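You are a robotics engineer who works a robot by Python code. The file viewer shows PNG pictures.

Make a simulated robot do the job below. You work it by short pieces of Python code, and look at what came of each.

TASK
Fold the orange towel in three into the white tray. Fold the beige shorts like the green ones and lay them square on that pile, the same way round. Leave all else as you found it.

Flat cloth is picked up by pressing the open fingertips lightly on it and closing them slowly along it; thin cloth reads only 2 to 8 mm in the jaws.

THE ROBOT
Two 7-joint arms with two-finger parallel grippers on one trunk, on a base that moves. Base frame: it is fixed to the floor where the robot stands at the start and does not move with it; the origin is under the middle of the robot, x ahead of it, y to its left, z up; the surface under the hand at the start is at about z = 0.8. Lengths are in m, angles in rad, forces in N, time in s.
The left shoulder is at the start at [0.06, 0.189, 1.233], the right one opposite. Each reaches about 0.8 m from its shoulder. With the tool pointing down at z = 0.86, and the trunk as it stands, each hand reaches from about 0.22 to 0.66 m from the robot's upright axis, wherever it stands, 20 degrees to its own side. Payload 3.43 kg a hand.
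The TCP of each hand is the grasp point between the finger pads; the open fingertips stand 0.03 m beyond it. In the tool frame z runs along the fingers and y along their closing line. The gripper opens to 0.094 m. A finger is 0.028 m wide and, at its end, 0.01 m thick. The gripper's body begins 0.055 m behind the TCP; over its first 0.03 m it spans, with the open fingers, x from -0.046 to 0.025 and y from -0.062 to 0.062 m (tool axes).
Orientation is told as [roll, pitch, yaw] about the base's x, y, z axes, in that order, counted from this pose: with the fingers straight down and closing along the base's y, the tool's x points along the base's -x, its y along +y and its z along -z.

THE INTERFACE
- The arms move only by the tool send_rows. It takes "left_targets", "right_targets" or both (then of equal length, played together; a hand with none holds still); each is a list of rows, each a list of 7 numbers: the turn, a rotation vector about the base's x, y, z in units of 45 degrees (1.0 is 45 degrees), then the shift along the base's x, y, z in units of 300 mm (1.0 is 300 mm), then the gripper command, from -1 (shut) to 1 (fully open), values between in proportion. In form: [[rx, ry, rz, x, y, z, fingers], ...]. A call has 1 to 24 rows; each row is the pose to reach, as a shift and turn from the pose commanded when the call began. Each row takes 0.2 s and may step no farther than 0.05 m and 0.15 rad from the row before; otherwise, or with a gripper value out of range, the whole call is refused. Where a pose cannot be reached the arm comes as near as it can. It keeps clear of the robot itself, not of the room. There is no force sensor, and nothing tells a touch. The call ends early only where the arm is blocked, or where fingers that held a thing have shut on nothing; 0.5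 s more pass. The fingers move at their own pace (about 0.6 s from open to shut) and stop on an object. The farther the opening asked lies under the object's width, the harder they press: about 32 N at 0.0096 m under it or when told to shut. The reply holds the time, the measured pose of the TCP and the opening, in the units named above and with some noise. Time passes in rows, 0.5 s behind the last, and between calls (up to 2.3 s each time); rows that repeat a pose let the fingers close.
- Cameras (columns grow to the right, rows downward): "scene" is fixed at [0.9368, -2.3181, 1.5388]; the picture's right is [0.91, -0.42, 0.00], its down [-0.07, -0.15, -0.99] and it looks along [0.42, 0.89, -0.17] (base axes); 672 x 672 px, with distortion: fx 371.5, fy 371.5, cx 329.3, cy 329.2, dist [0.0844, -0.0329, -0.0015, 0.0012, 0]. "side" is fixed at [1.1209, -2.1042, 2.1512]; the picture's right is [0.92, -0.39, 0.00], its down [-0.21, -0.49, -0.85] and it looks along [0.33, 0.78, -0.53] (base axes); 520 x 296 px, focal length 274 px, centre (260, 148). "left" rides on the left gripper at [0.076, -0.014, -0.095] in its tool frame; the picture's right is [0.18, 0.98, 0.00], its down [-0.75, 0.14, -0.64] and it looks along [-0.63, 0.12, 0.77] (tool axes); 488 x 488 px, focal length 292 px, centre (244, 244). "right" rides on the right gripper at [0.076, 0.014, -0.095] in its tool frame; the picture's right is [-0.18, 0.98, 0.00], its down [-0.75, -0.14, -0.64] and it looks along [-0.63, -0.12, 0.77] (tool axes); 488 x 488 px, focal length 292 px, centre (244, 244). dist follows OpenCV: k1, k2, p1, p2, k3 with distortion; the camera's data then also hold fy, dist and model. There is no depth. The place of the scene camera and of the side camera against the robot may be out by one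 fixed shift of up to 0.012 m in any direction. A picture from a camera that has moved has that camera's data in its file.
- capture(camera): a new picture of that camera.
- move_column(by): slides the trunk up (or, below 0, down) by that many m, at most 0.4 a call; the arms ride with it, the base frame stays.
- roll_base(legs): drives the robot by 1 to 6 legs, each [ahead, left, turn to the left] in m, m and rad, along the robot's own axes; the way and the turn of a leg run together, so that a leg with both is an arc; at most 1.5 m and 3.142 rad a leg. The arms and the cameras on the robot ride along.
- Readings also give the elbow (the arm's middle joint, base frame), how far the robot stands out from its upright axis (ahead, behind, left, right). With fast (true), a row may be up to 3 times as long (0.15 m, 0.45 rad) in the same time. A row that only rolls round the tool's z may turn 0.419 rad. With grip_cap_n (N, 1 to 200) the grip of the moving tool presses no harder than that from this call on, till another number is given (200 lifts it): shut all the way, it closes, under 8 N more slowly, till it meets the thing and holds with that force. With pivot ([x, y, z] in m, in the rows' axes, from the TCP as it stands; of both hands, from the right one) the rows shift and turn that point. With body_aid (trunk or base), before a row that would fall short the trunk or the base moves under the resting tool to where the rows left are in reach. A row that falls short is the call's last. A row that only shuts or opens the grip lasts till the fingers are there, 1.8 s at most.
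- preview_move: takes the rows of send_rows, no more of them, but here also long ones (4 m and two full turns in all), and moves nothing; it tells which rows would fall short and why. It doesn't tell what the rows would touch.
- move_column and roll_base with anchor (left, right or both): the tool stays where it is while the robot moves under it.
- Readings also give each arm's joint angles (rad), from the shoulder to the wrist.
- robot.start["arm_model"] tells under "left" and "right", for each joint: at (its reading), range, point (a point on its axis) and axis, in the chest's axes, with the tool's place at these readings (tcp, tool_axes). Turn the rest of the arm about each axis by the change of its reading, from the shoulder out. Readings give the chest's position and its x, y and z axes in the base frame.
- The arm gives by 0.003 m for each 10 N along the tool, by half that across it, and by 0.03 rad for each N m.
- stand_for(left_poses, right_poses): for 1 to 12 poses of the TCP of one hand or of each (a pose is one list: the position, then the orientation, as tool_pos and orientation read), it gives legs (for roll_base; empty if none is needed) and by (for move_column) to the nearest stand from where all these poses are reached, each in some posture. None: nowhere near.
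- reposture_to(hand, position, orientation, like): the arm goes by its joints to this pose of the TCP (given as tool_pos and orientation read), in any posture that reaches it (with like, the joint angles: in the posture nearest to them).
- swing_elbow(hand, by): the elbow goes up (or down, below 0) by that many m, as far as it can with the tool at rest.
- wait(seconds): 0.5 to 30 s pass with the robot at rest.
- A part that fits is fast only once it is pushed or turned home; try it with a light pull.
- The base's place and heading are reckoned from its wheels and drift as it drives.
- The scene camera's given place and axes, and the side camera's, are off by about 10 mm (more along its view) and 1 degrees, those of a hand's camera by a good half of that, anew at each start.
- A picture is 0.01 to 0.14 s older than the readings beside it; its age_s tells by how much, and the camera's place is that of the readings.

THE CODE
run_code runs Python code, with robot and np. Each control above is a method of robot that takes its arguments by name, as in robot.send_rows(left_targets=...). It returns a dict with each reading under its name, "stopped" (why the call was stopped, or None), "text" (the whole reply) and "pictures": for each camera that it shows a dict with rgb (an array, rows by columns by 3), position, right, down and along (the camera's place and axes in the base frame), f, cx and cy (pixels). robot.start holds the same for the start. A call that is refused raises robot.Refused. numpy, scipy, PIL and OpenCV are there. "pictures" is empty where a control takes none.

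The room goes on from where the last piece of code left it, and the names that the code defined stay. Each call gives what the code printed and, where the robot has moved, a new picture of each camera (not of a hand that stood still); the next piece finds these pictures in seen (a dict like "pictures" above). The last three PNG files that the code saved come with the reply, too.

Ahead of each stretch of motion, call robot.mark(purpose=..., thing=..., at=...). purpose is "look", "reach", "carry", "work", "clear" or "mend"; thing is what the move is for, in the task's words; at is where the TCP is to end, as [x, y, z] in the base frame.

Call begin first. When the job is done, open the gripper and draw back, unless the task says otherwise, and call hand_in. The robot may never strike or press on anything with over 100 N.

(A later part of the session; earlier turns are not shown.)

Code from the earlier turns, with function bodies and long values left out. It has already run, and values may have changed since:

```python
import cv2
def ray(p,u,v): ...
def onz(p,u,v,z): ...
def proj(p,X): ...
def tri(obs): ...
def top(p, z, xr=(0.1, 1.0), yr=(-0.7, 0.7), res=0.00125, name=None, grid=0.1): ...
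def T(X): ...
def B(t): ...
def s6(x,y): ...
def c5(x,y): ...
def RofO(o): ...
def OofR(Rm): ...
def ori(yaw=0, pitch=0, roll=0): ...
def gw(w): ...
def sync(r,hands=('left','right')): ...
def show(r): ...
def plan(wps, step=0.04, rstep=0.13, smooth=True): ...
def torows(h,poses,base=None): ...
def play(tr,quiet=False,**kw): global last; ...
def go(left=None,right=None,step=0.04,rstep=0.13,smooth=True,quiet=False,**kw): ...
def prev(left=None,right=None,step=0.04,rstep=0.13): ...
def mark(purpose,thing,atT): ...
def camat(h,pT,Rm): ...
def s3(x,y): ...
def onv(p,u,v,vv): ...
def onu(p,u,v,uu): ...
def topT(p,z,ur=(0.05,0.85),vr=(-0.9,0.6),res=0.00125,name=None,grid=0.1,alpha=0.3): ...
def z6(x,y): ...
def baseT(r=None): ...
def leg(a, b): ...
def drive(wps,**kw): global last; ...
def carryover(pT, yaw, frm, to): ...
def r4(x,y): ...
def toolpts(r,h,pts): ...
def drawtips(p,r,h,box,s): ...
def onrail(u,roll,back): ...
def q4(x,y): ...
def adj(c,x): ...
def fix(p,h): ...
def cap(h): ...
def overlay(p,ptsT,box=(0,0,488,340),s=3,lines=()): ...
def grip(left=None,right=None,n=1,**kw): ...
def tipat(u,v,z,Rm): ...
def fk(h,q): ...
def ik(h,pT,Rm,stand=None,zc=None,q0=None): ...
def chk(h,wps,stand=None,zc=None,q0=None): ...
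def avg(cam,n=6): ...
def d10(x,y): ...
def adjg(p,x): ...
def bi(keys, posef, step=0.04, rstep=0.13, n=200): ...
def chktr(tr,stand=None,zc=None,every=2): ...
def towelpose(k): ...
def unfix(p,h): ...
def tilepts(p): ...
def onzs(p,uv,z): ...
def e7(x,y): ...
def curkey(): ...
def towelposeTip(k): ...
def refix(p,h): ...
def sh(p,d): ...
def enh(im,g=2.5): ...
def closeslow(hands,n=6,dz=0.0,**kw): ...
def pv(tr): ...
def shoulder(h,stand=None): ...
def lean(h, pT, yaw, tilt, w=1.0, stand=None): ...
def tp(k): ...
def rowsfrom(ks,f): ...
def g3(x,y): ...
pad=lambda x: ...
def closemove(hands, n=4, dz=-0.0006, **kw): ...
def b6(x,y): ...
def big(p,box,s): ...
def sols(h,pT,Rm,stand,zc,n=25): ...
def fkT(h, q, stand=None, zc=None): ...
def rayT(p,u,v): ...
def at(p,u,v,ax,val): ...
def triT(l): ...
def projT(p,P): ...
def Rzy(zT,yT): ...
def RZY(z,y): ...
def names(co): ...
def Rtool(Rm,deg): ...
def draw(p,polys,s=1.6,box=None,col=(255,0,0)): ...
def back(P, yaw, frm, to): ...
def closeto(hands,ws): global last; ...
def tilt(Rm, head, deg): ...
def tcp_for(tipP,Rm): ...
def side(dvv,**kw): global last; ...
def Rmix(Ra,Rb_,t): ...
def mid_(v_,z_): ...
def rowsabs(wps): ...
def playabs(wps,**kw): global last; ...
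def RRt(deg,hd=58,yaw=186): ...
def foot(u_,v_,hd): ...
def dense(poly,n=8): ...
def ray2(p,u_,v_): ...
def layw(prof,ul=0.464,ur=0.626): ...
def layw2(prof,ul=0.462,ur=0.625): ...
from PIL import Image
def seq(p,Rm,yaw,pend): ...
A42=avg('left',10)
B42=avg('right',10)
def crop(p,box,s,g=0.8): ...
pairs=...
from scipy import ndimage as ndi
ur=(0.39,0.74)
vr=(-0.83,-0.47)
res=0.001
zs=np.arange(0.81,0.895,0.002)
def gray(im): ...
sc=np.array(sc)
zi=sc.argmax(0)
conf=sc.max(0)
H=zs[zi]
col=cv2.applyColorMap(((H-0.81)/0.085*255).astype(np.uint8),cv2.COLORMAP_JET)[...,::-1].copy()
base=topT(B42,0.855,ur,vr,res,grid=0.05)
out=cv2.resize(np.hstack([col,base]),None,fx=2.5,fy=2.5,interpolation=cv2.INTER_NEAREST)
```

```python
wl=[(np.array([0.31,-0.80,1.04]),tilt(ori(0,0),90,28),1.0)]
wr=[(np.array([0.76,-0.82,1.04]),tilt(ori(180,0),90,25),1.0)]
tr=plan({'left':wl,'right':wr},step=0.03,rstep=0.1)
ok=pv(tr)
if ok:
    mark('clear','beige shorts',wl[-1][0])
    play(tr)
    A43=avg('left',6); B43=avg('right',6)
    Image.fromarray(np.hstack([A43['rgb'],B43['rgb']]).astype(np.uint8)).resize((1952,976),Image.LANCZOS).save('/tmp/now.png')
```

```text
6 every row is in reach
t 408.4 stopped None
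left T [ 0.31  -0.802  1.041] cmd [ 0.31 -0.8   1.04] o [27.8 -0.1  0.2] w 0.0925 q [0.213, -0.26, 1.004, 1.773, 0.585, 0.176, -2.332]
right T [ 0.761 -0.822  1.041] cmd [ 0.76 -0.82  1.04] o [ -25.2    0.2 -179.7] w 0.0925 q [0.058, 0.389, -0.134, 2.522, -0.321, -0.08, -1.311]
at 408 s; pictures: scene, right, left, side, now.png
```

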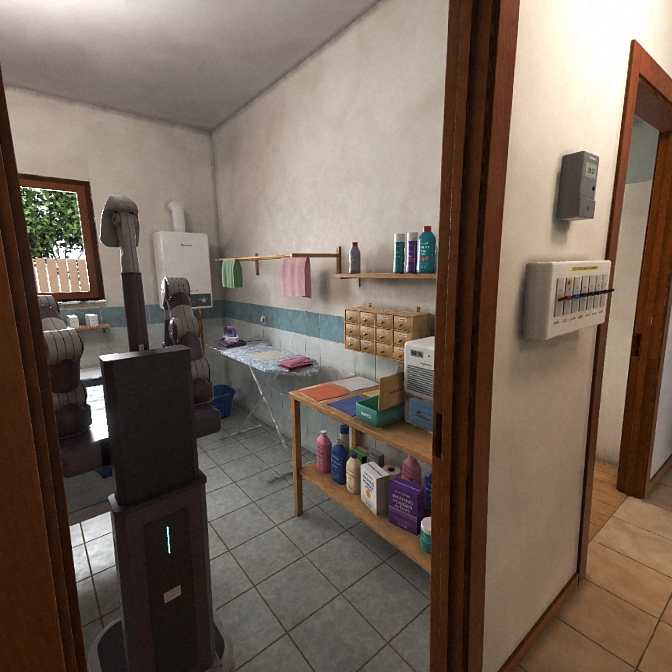

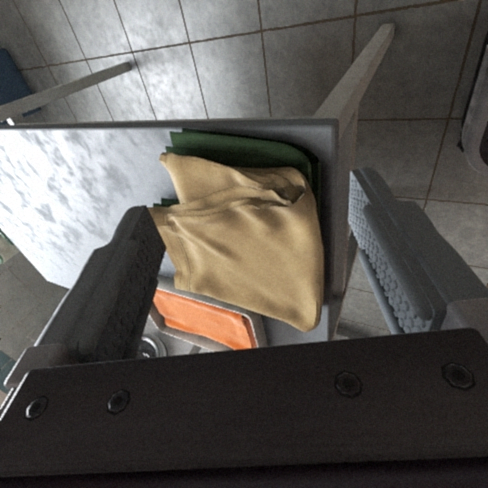

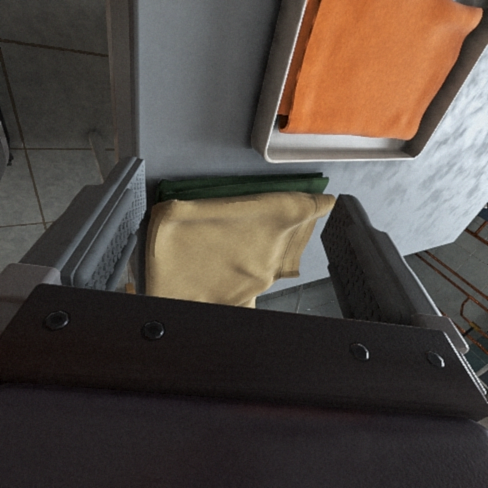

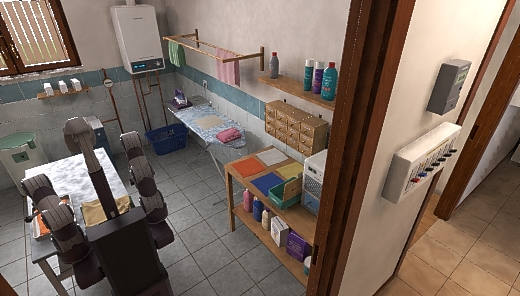

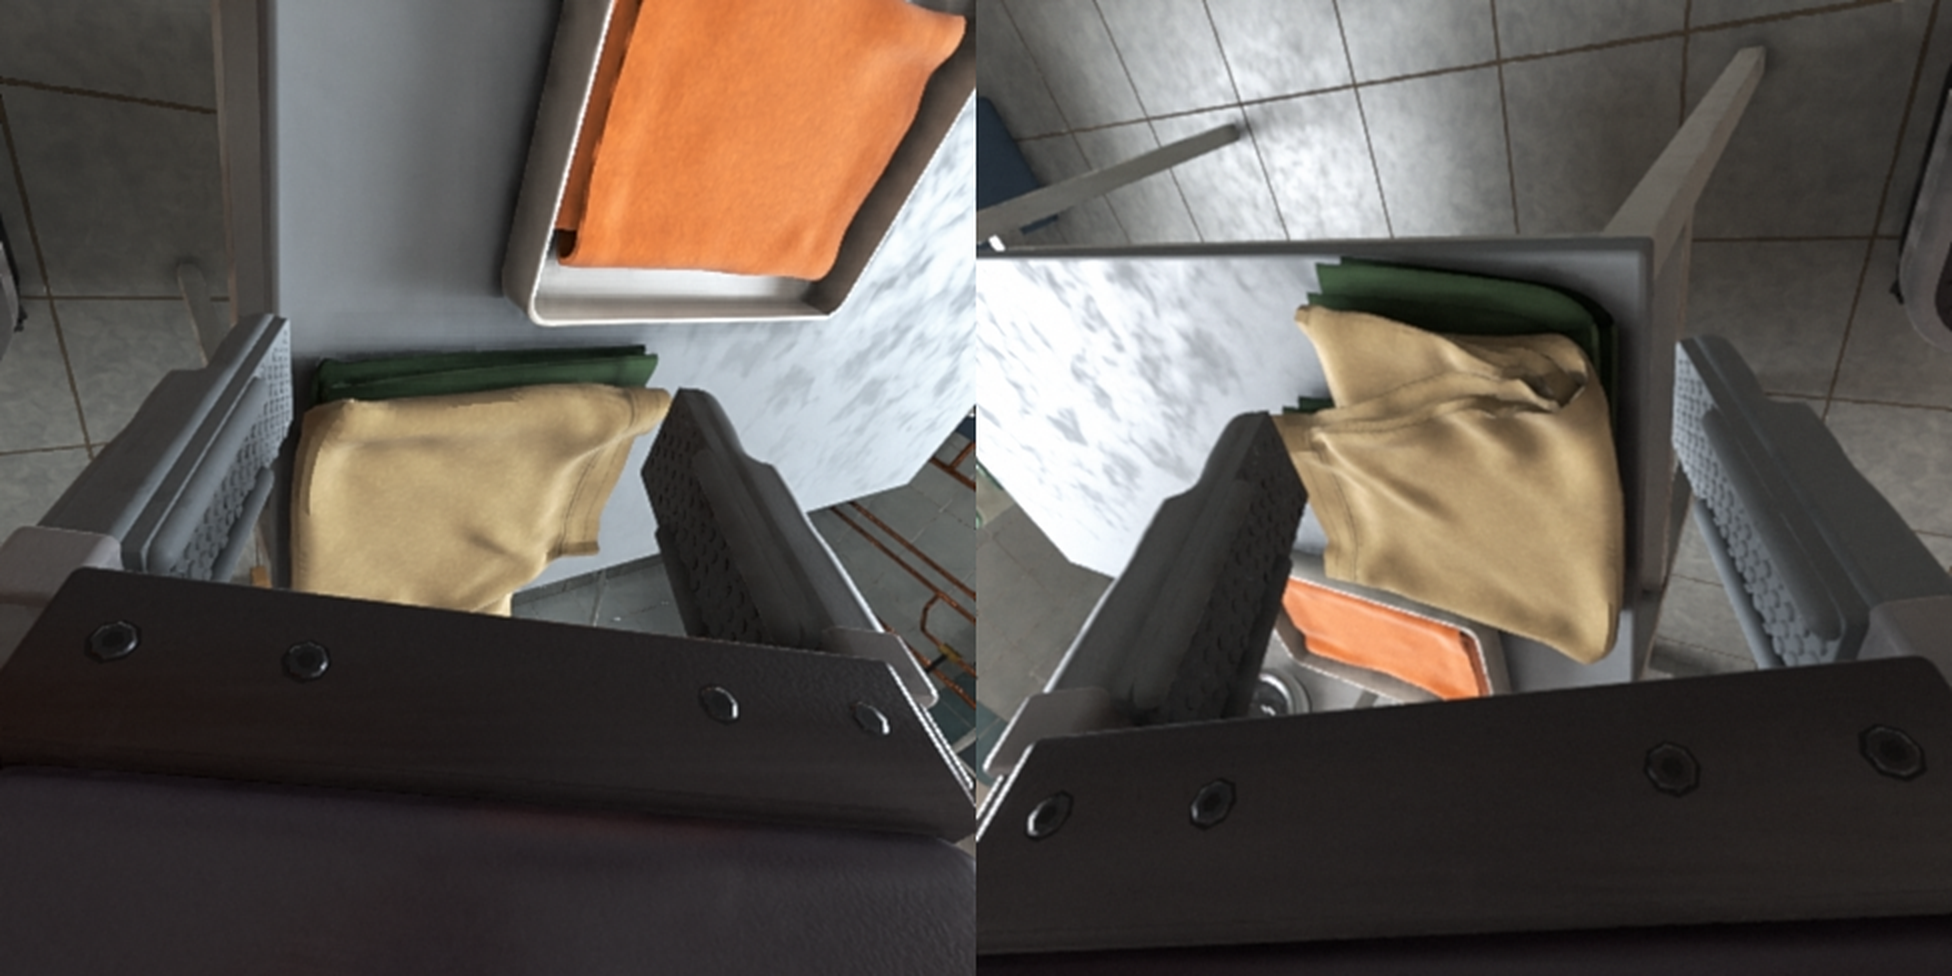

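```python
a=topT(A43,0.825,(0.12,0.78),(-0.85,-0.28),0.0007,grid=0.05)
b=topT(B43,0.845,(0.12,0.78),(-0.85,-0.28),0.0007,grid=0.05)
Image.fromarray(np.hstack([a,b])).save('/tmp/top.png')
s0=robot.start['pictures']['side']['rgb']; s1=avg('side',6)['rgb']
Image.fromarray(np.vstack([s0,s1]).astype(np.uint8)).resize((1300,1480),Image.LANCZOS).save('/tmp/cmp.png')
for k,(a_,b_) in {'inner waist':((333.5,199),(175,288)),'inner fold':((173,200.5),(308,330))}.items():
    print(k,triT([(A43,*a_),(B43,*b_)]))
```

```text
inner waist (array([ 0.437, -0.522,  0.862]), [array([1.3, 0.5]), array([ 0.9, -0.4])])
inner fold (array([ 0.409, -0.777,  0.858]), [array([-4.3, -0.3]), array([-2.8,  0. ])])
at 408 s; pictures: top.png, cmp.png
```

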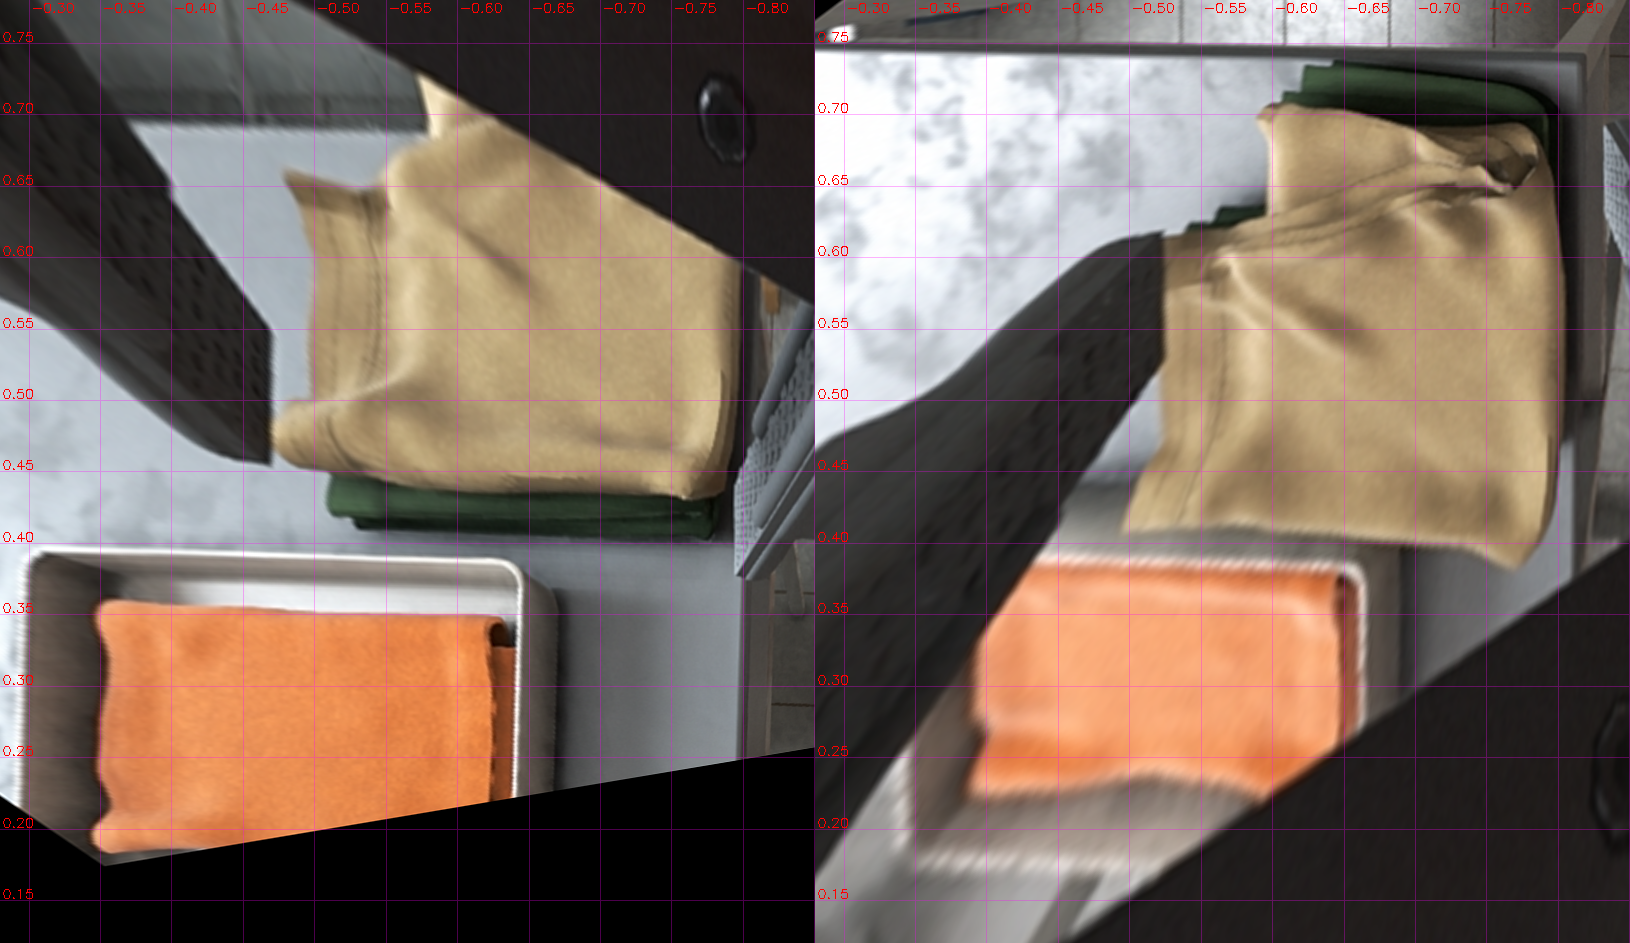

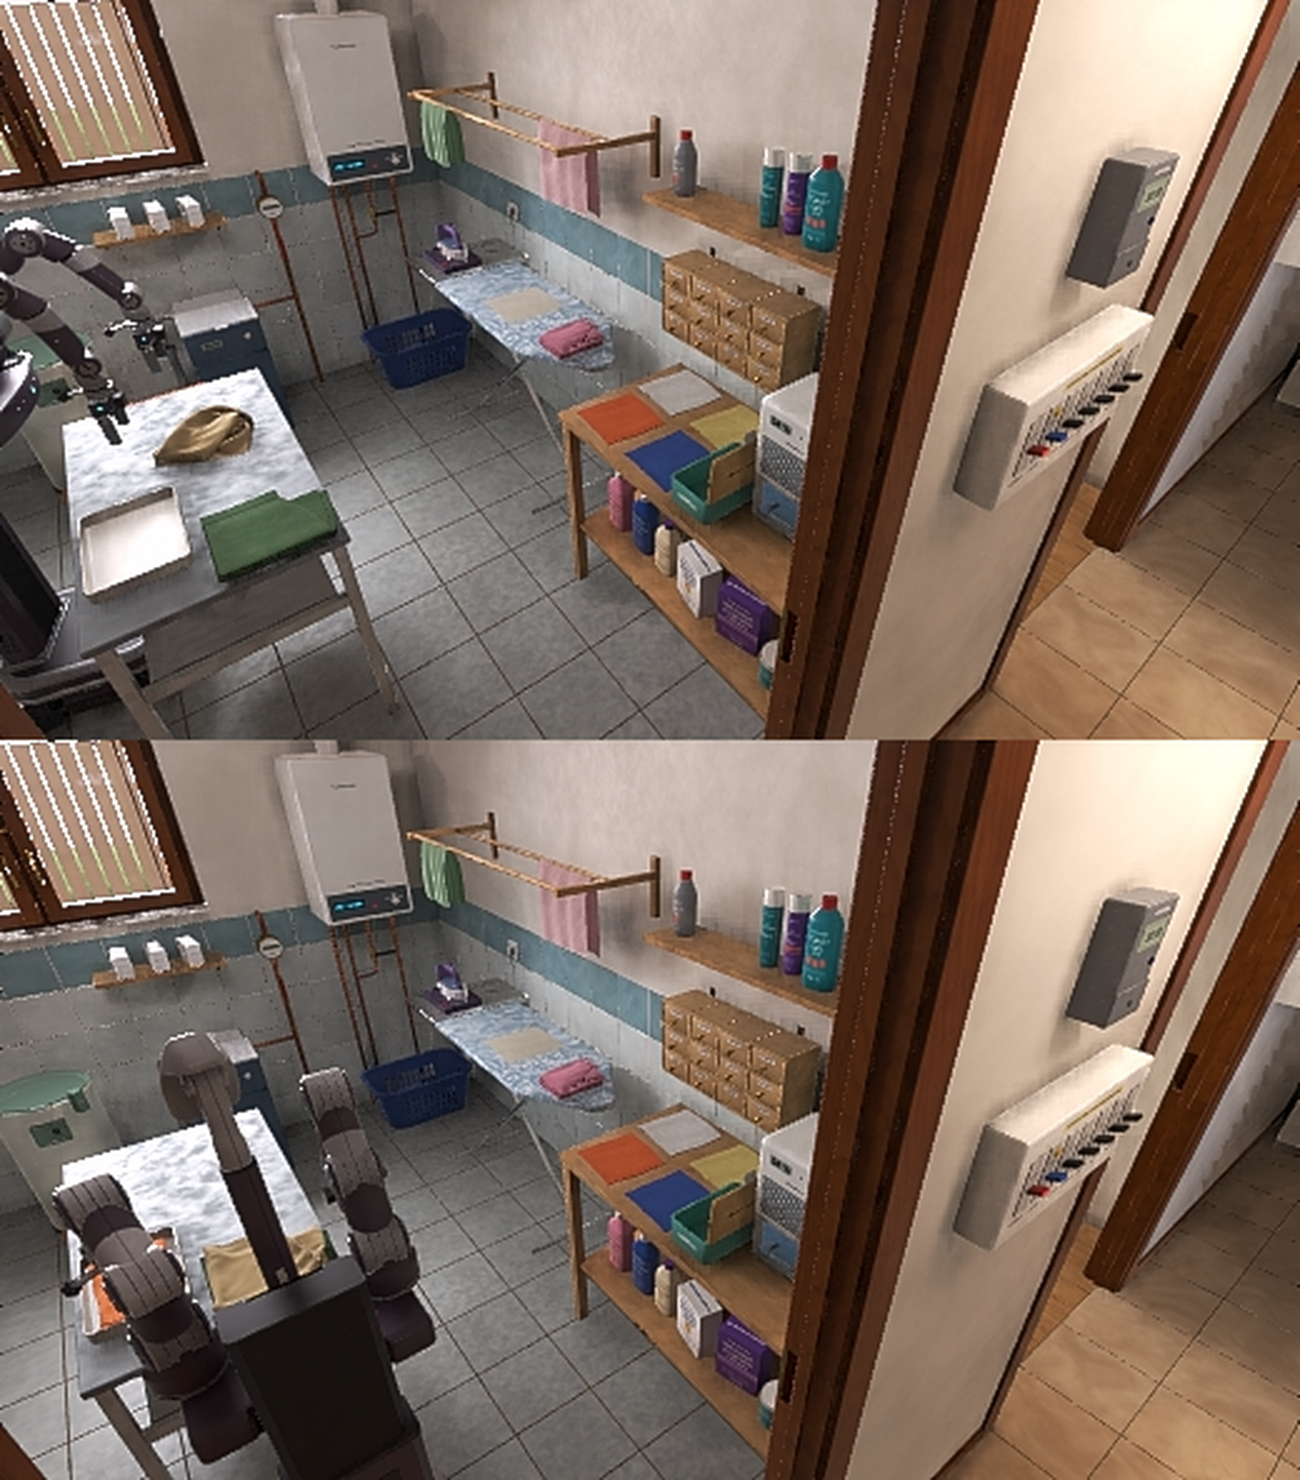

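Request:
hand_in()

```text
Handed in.
```

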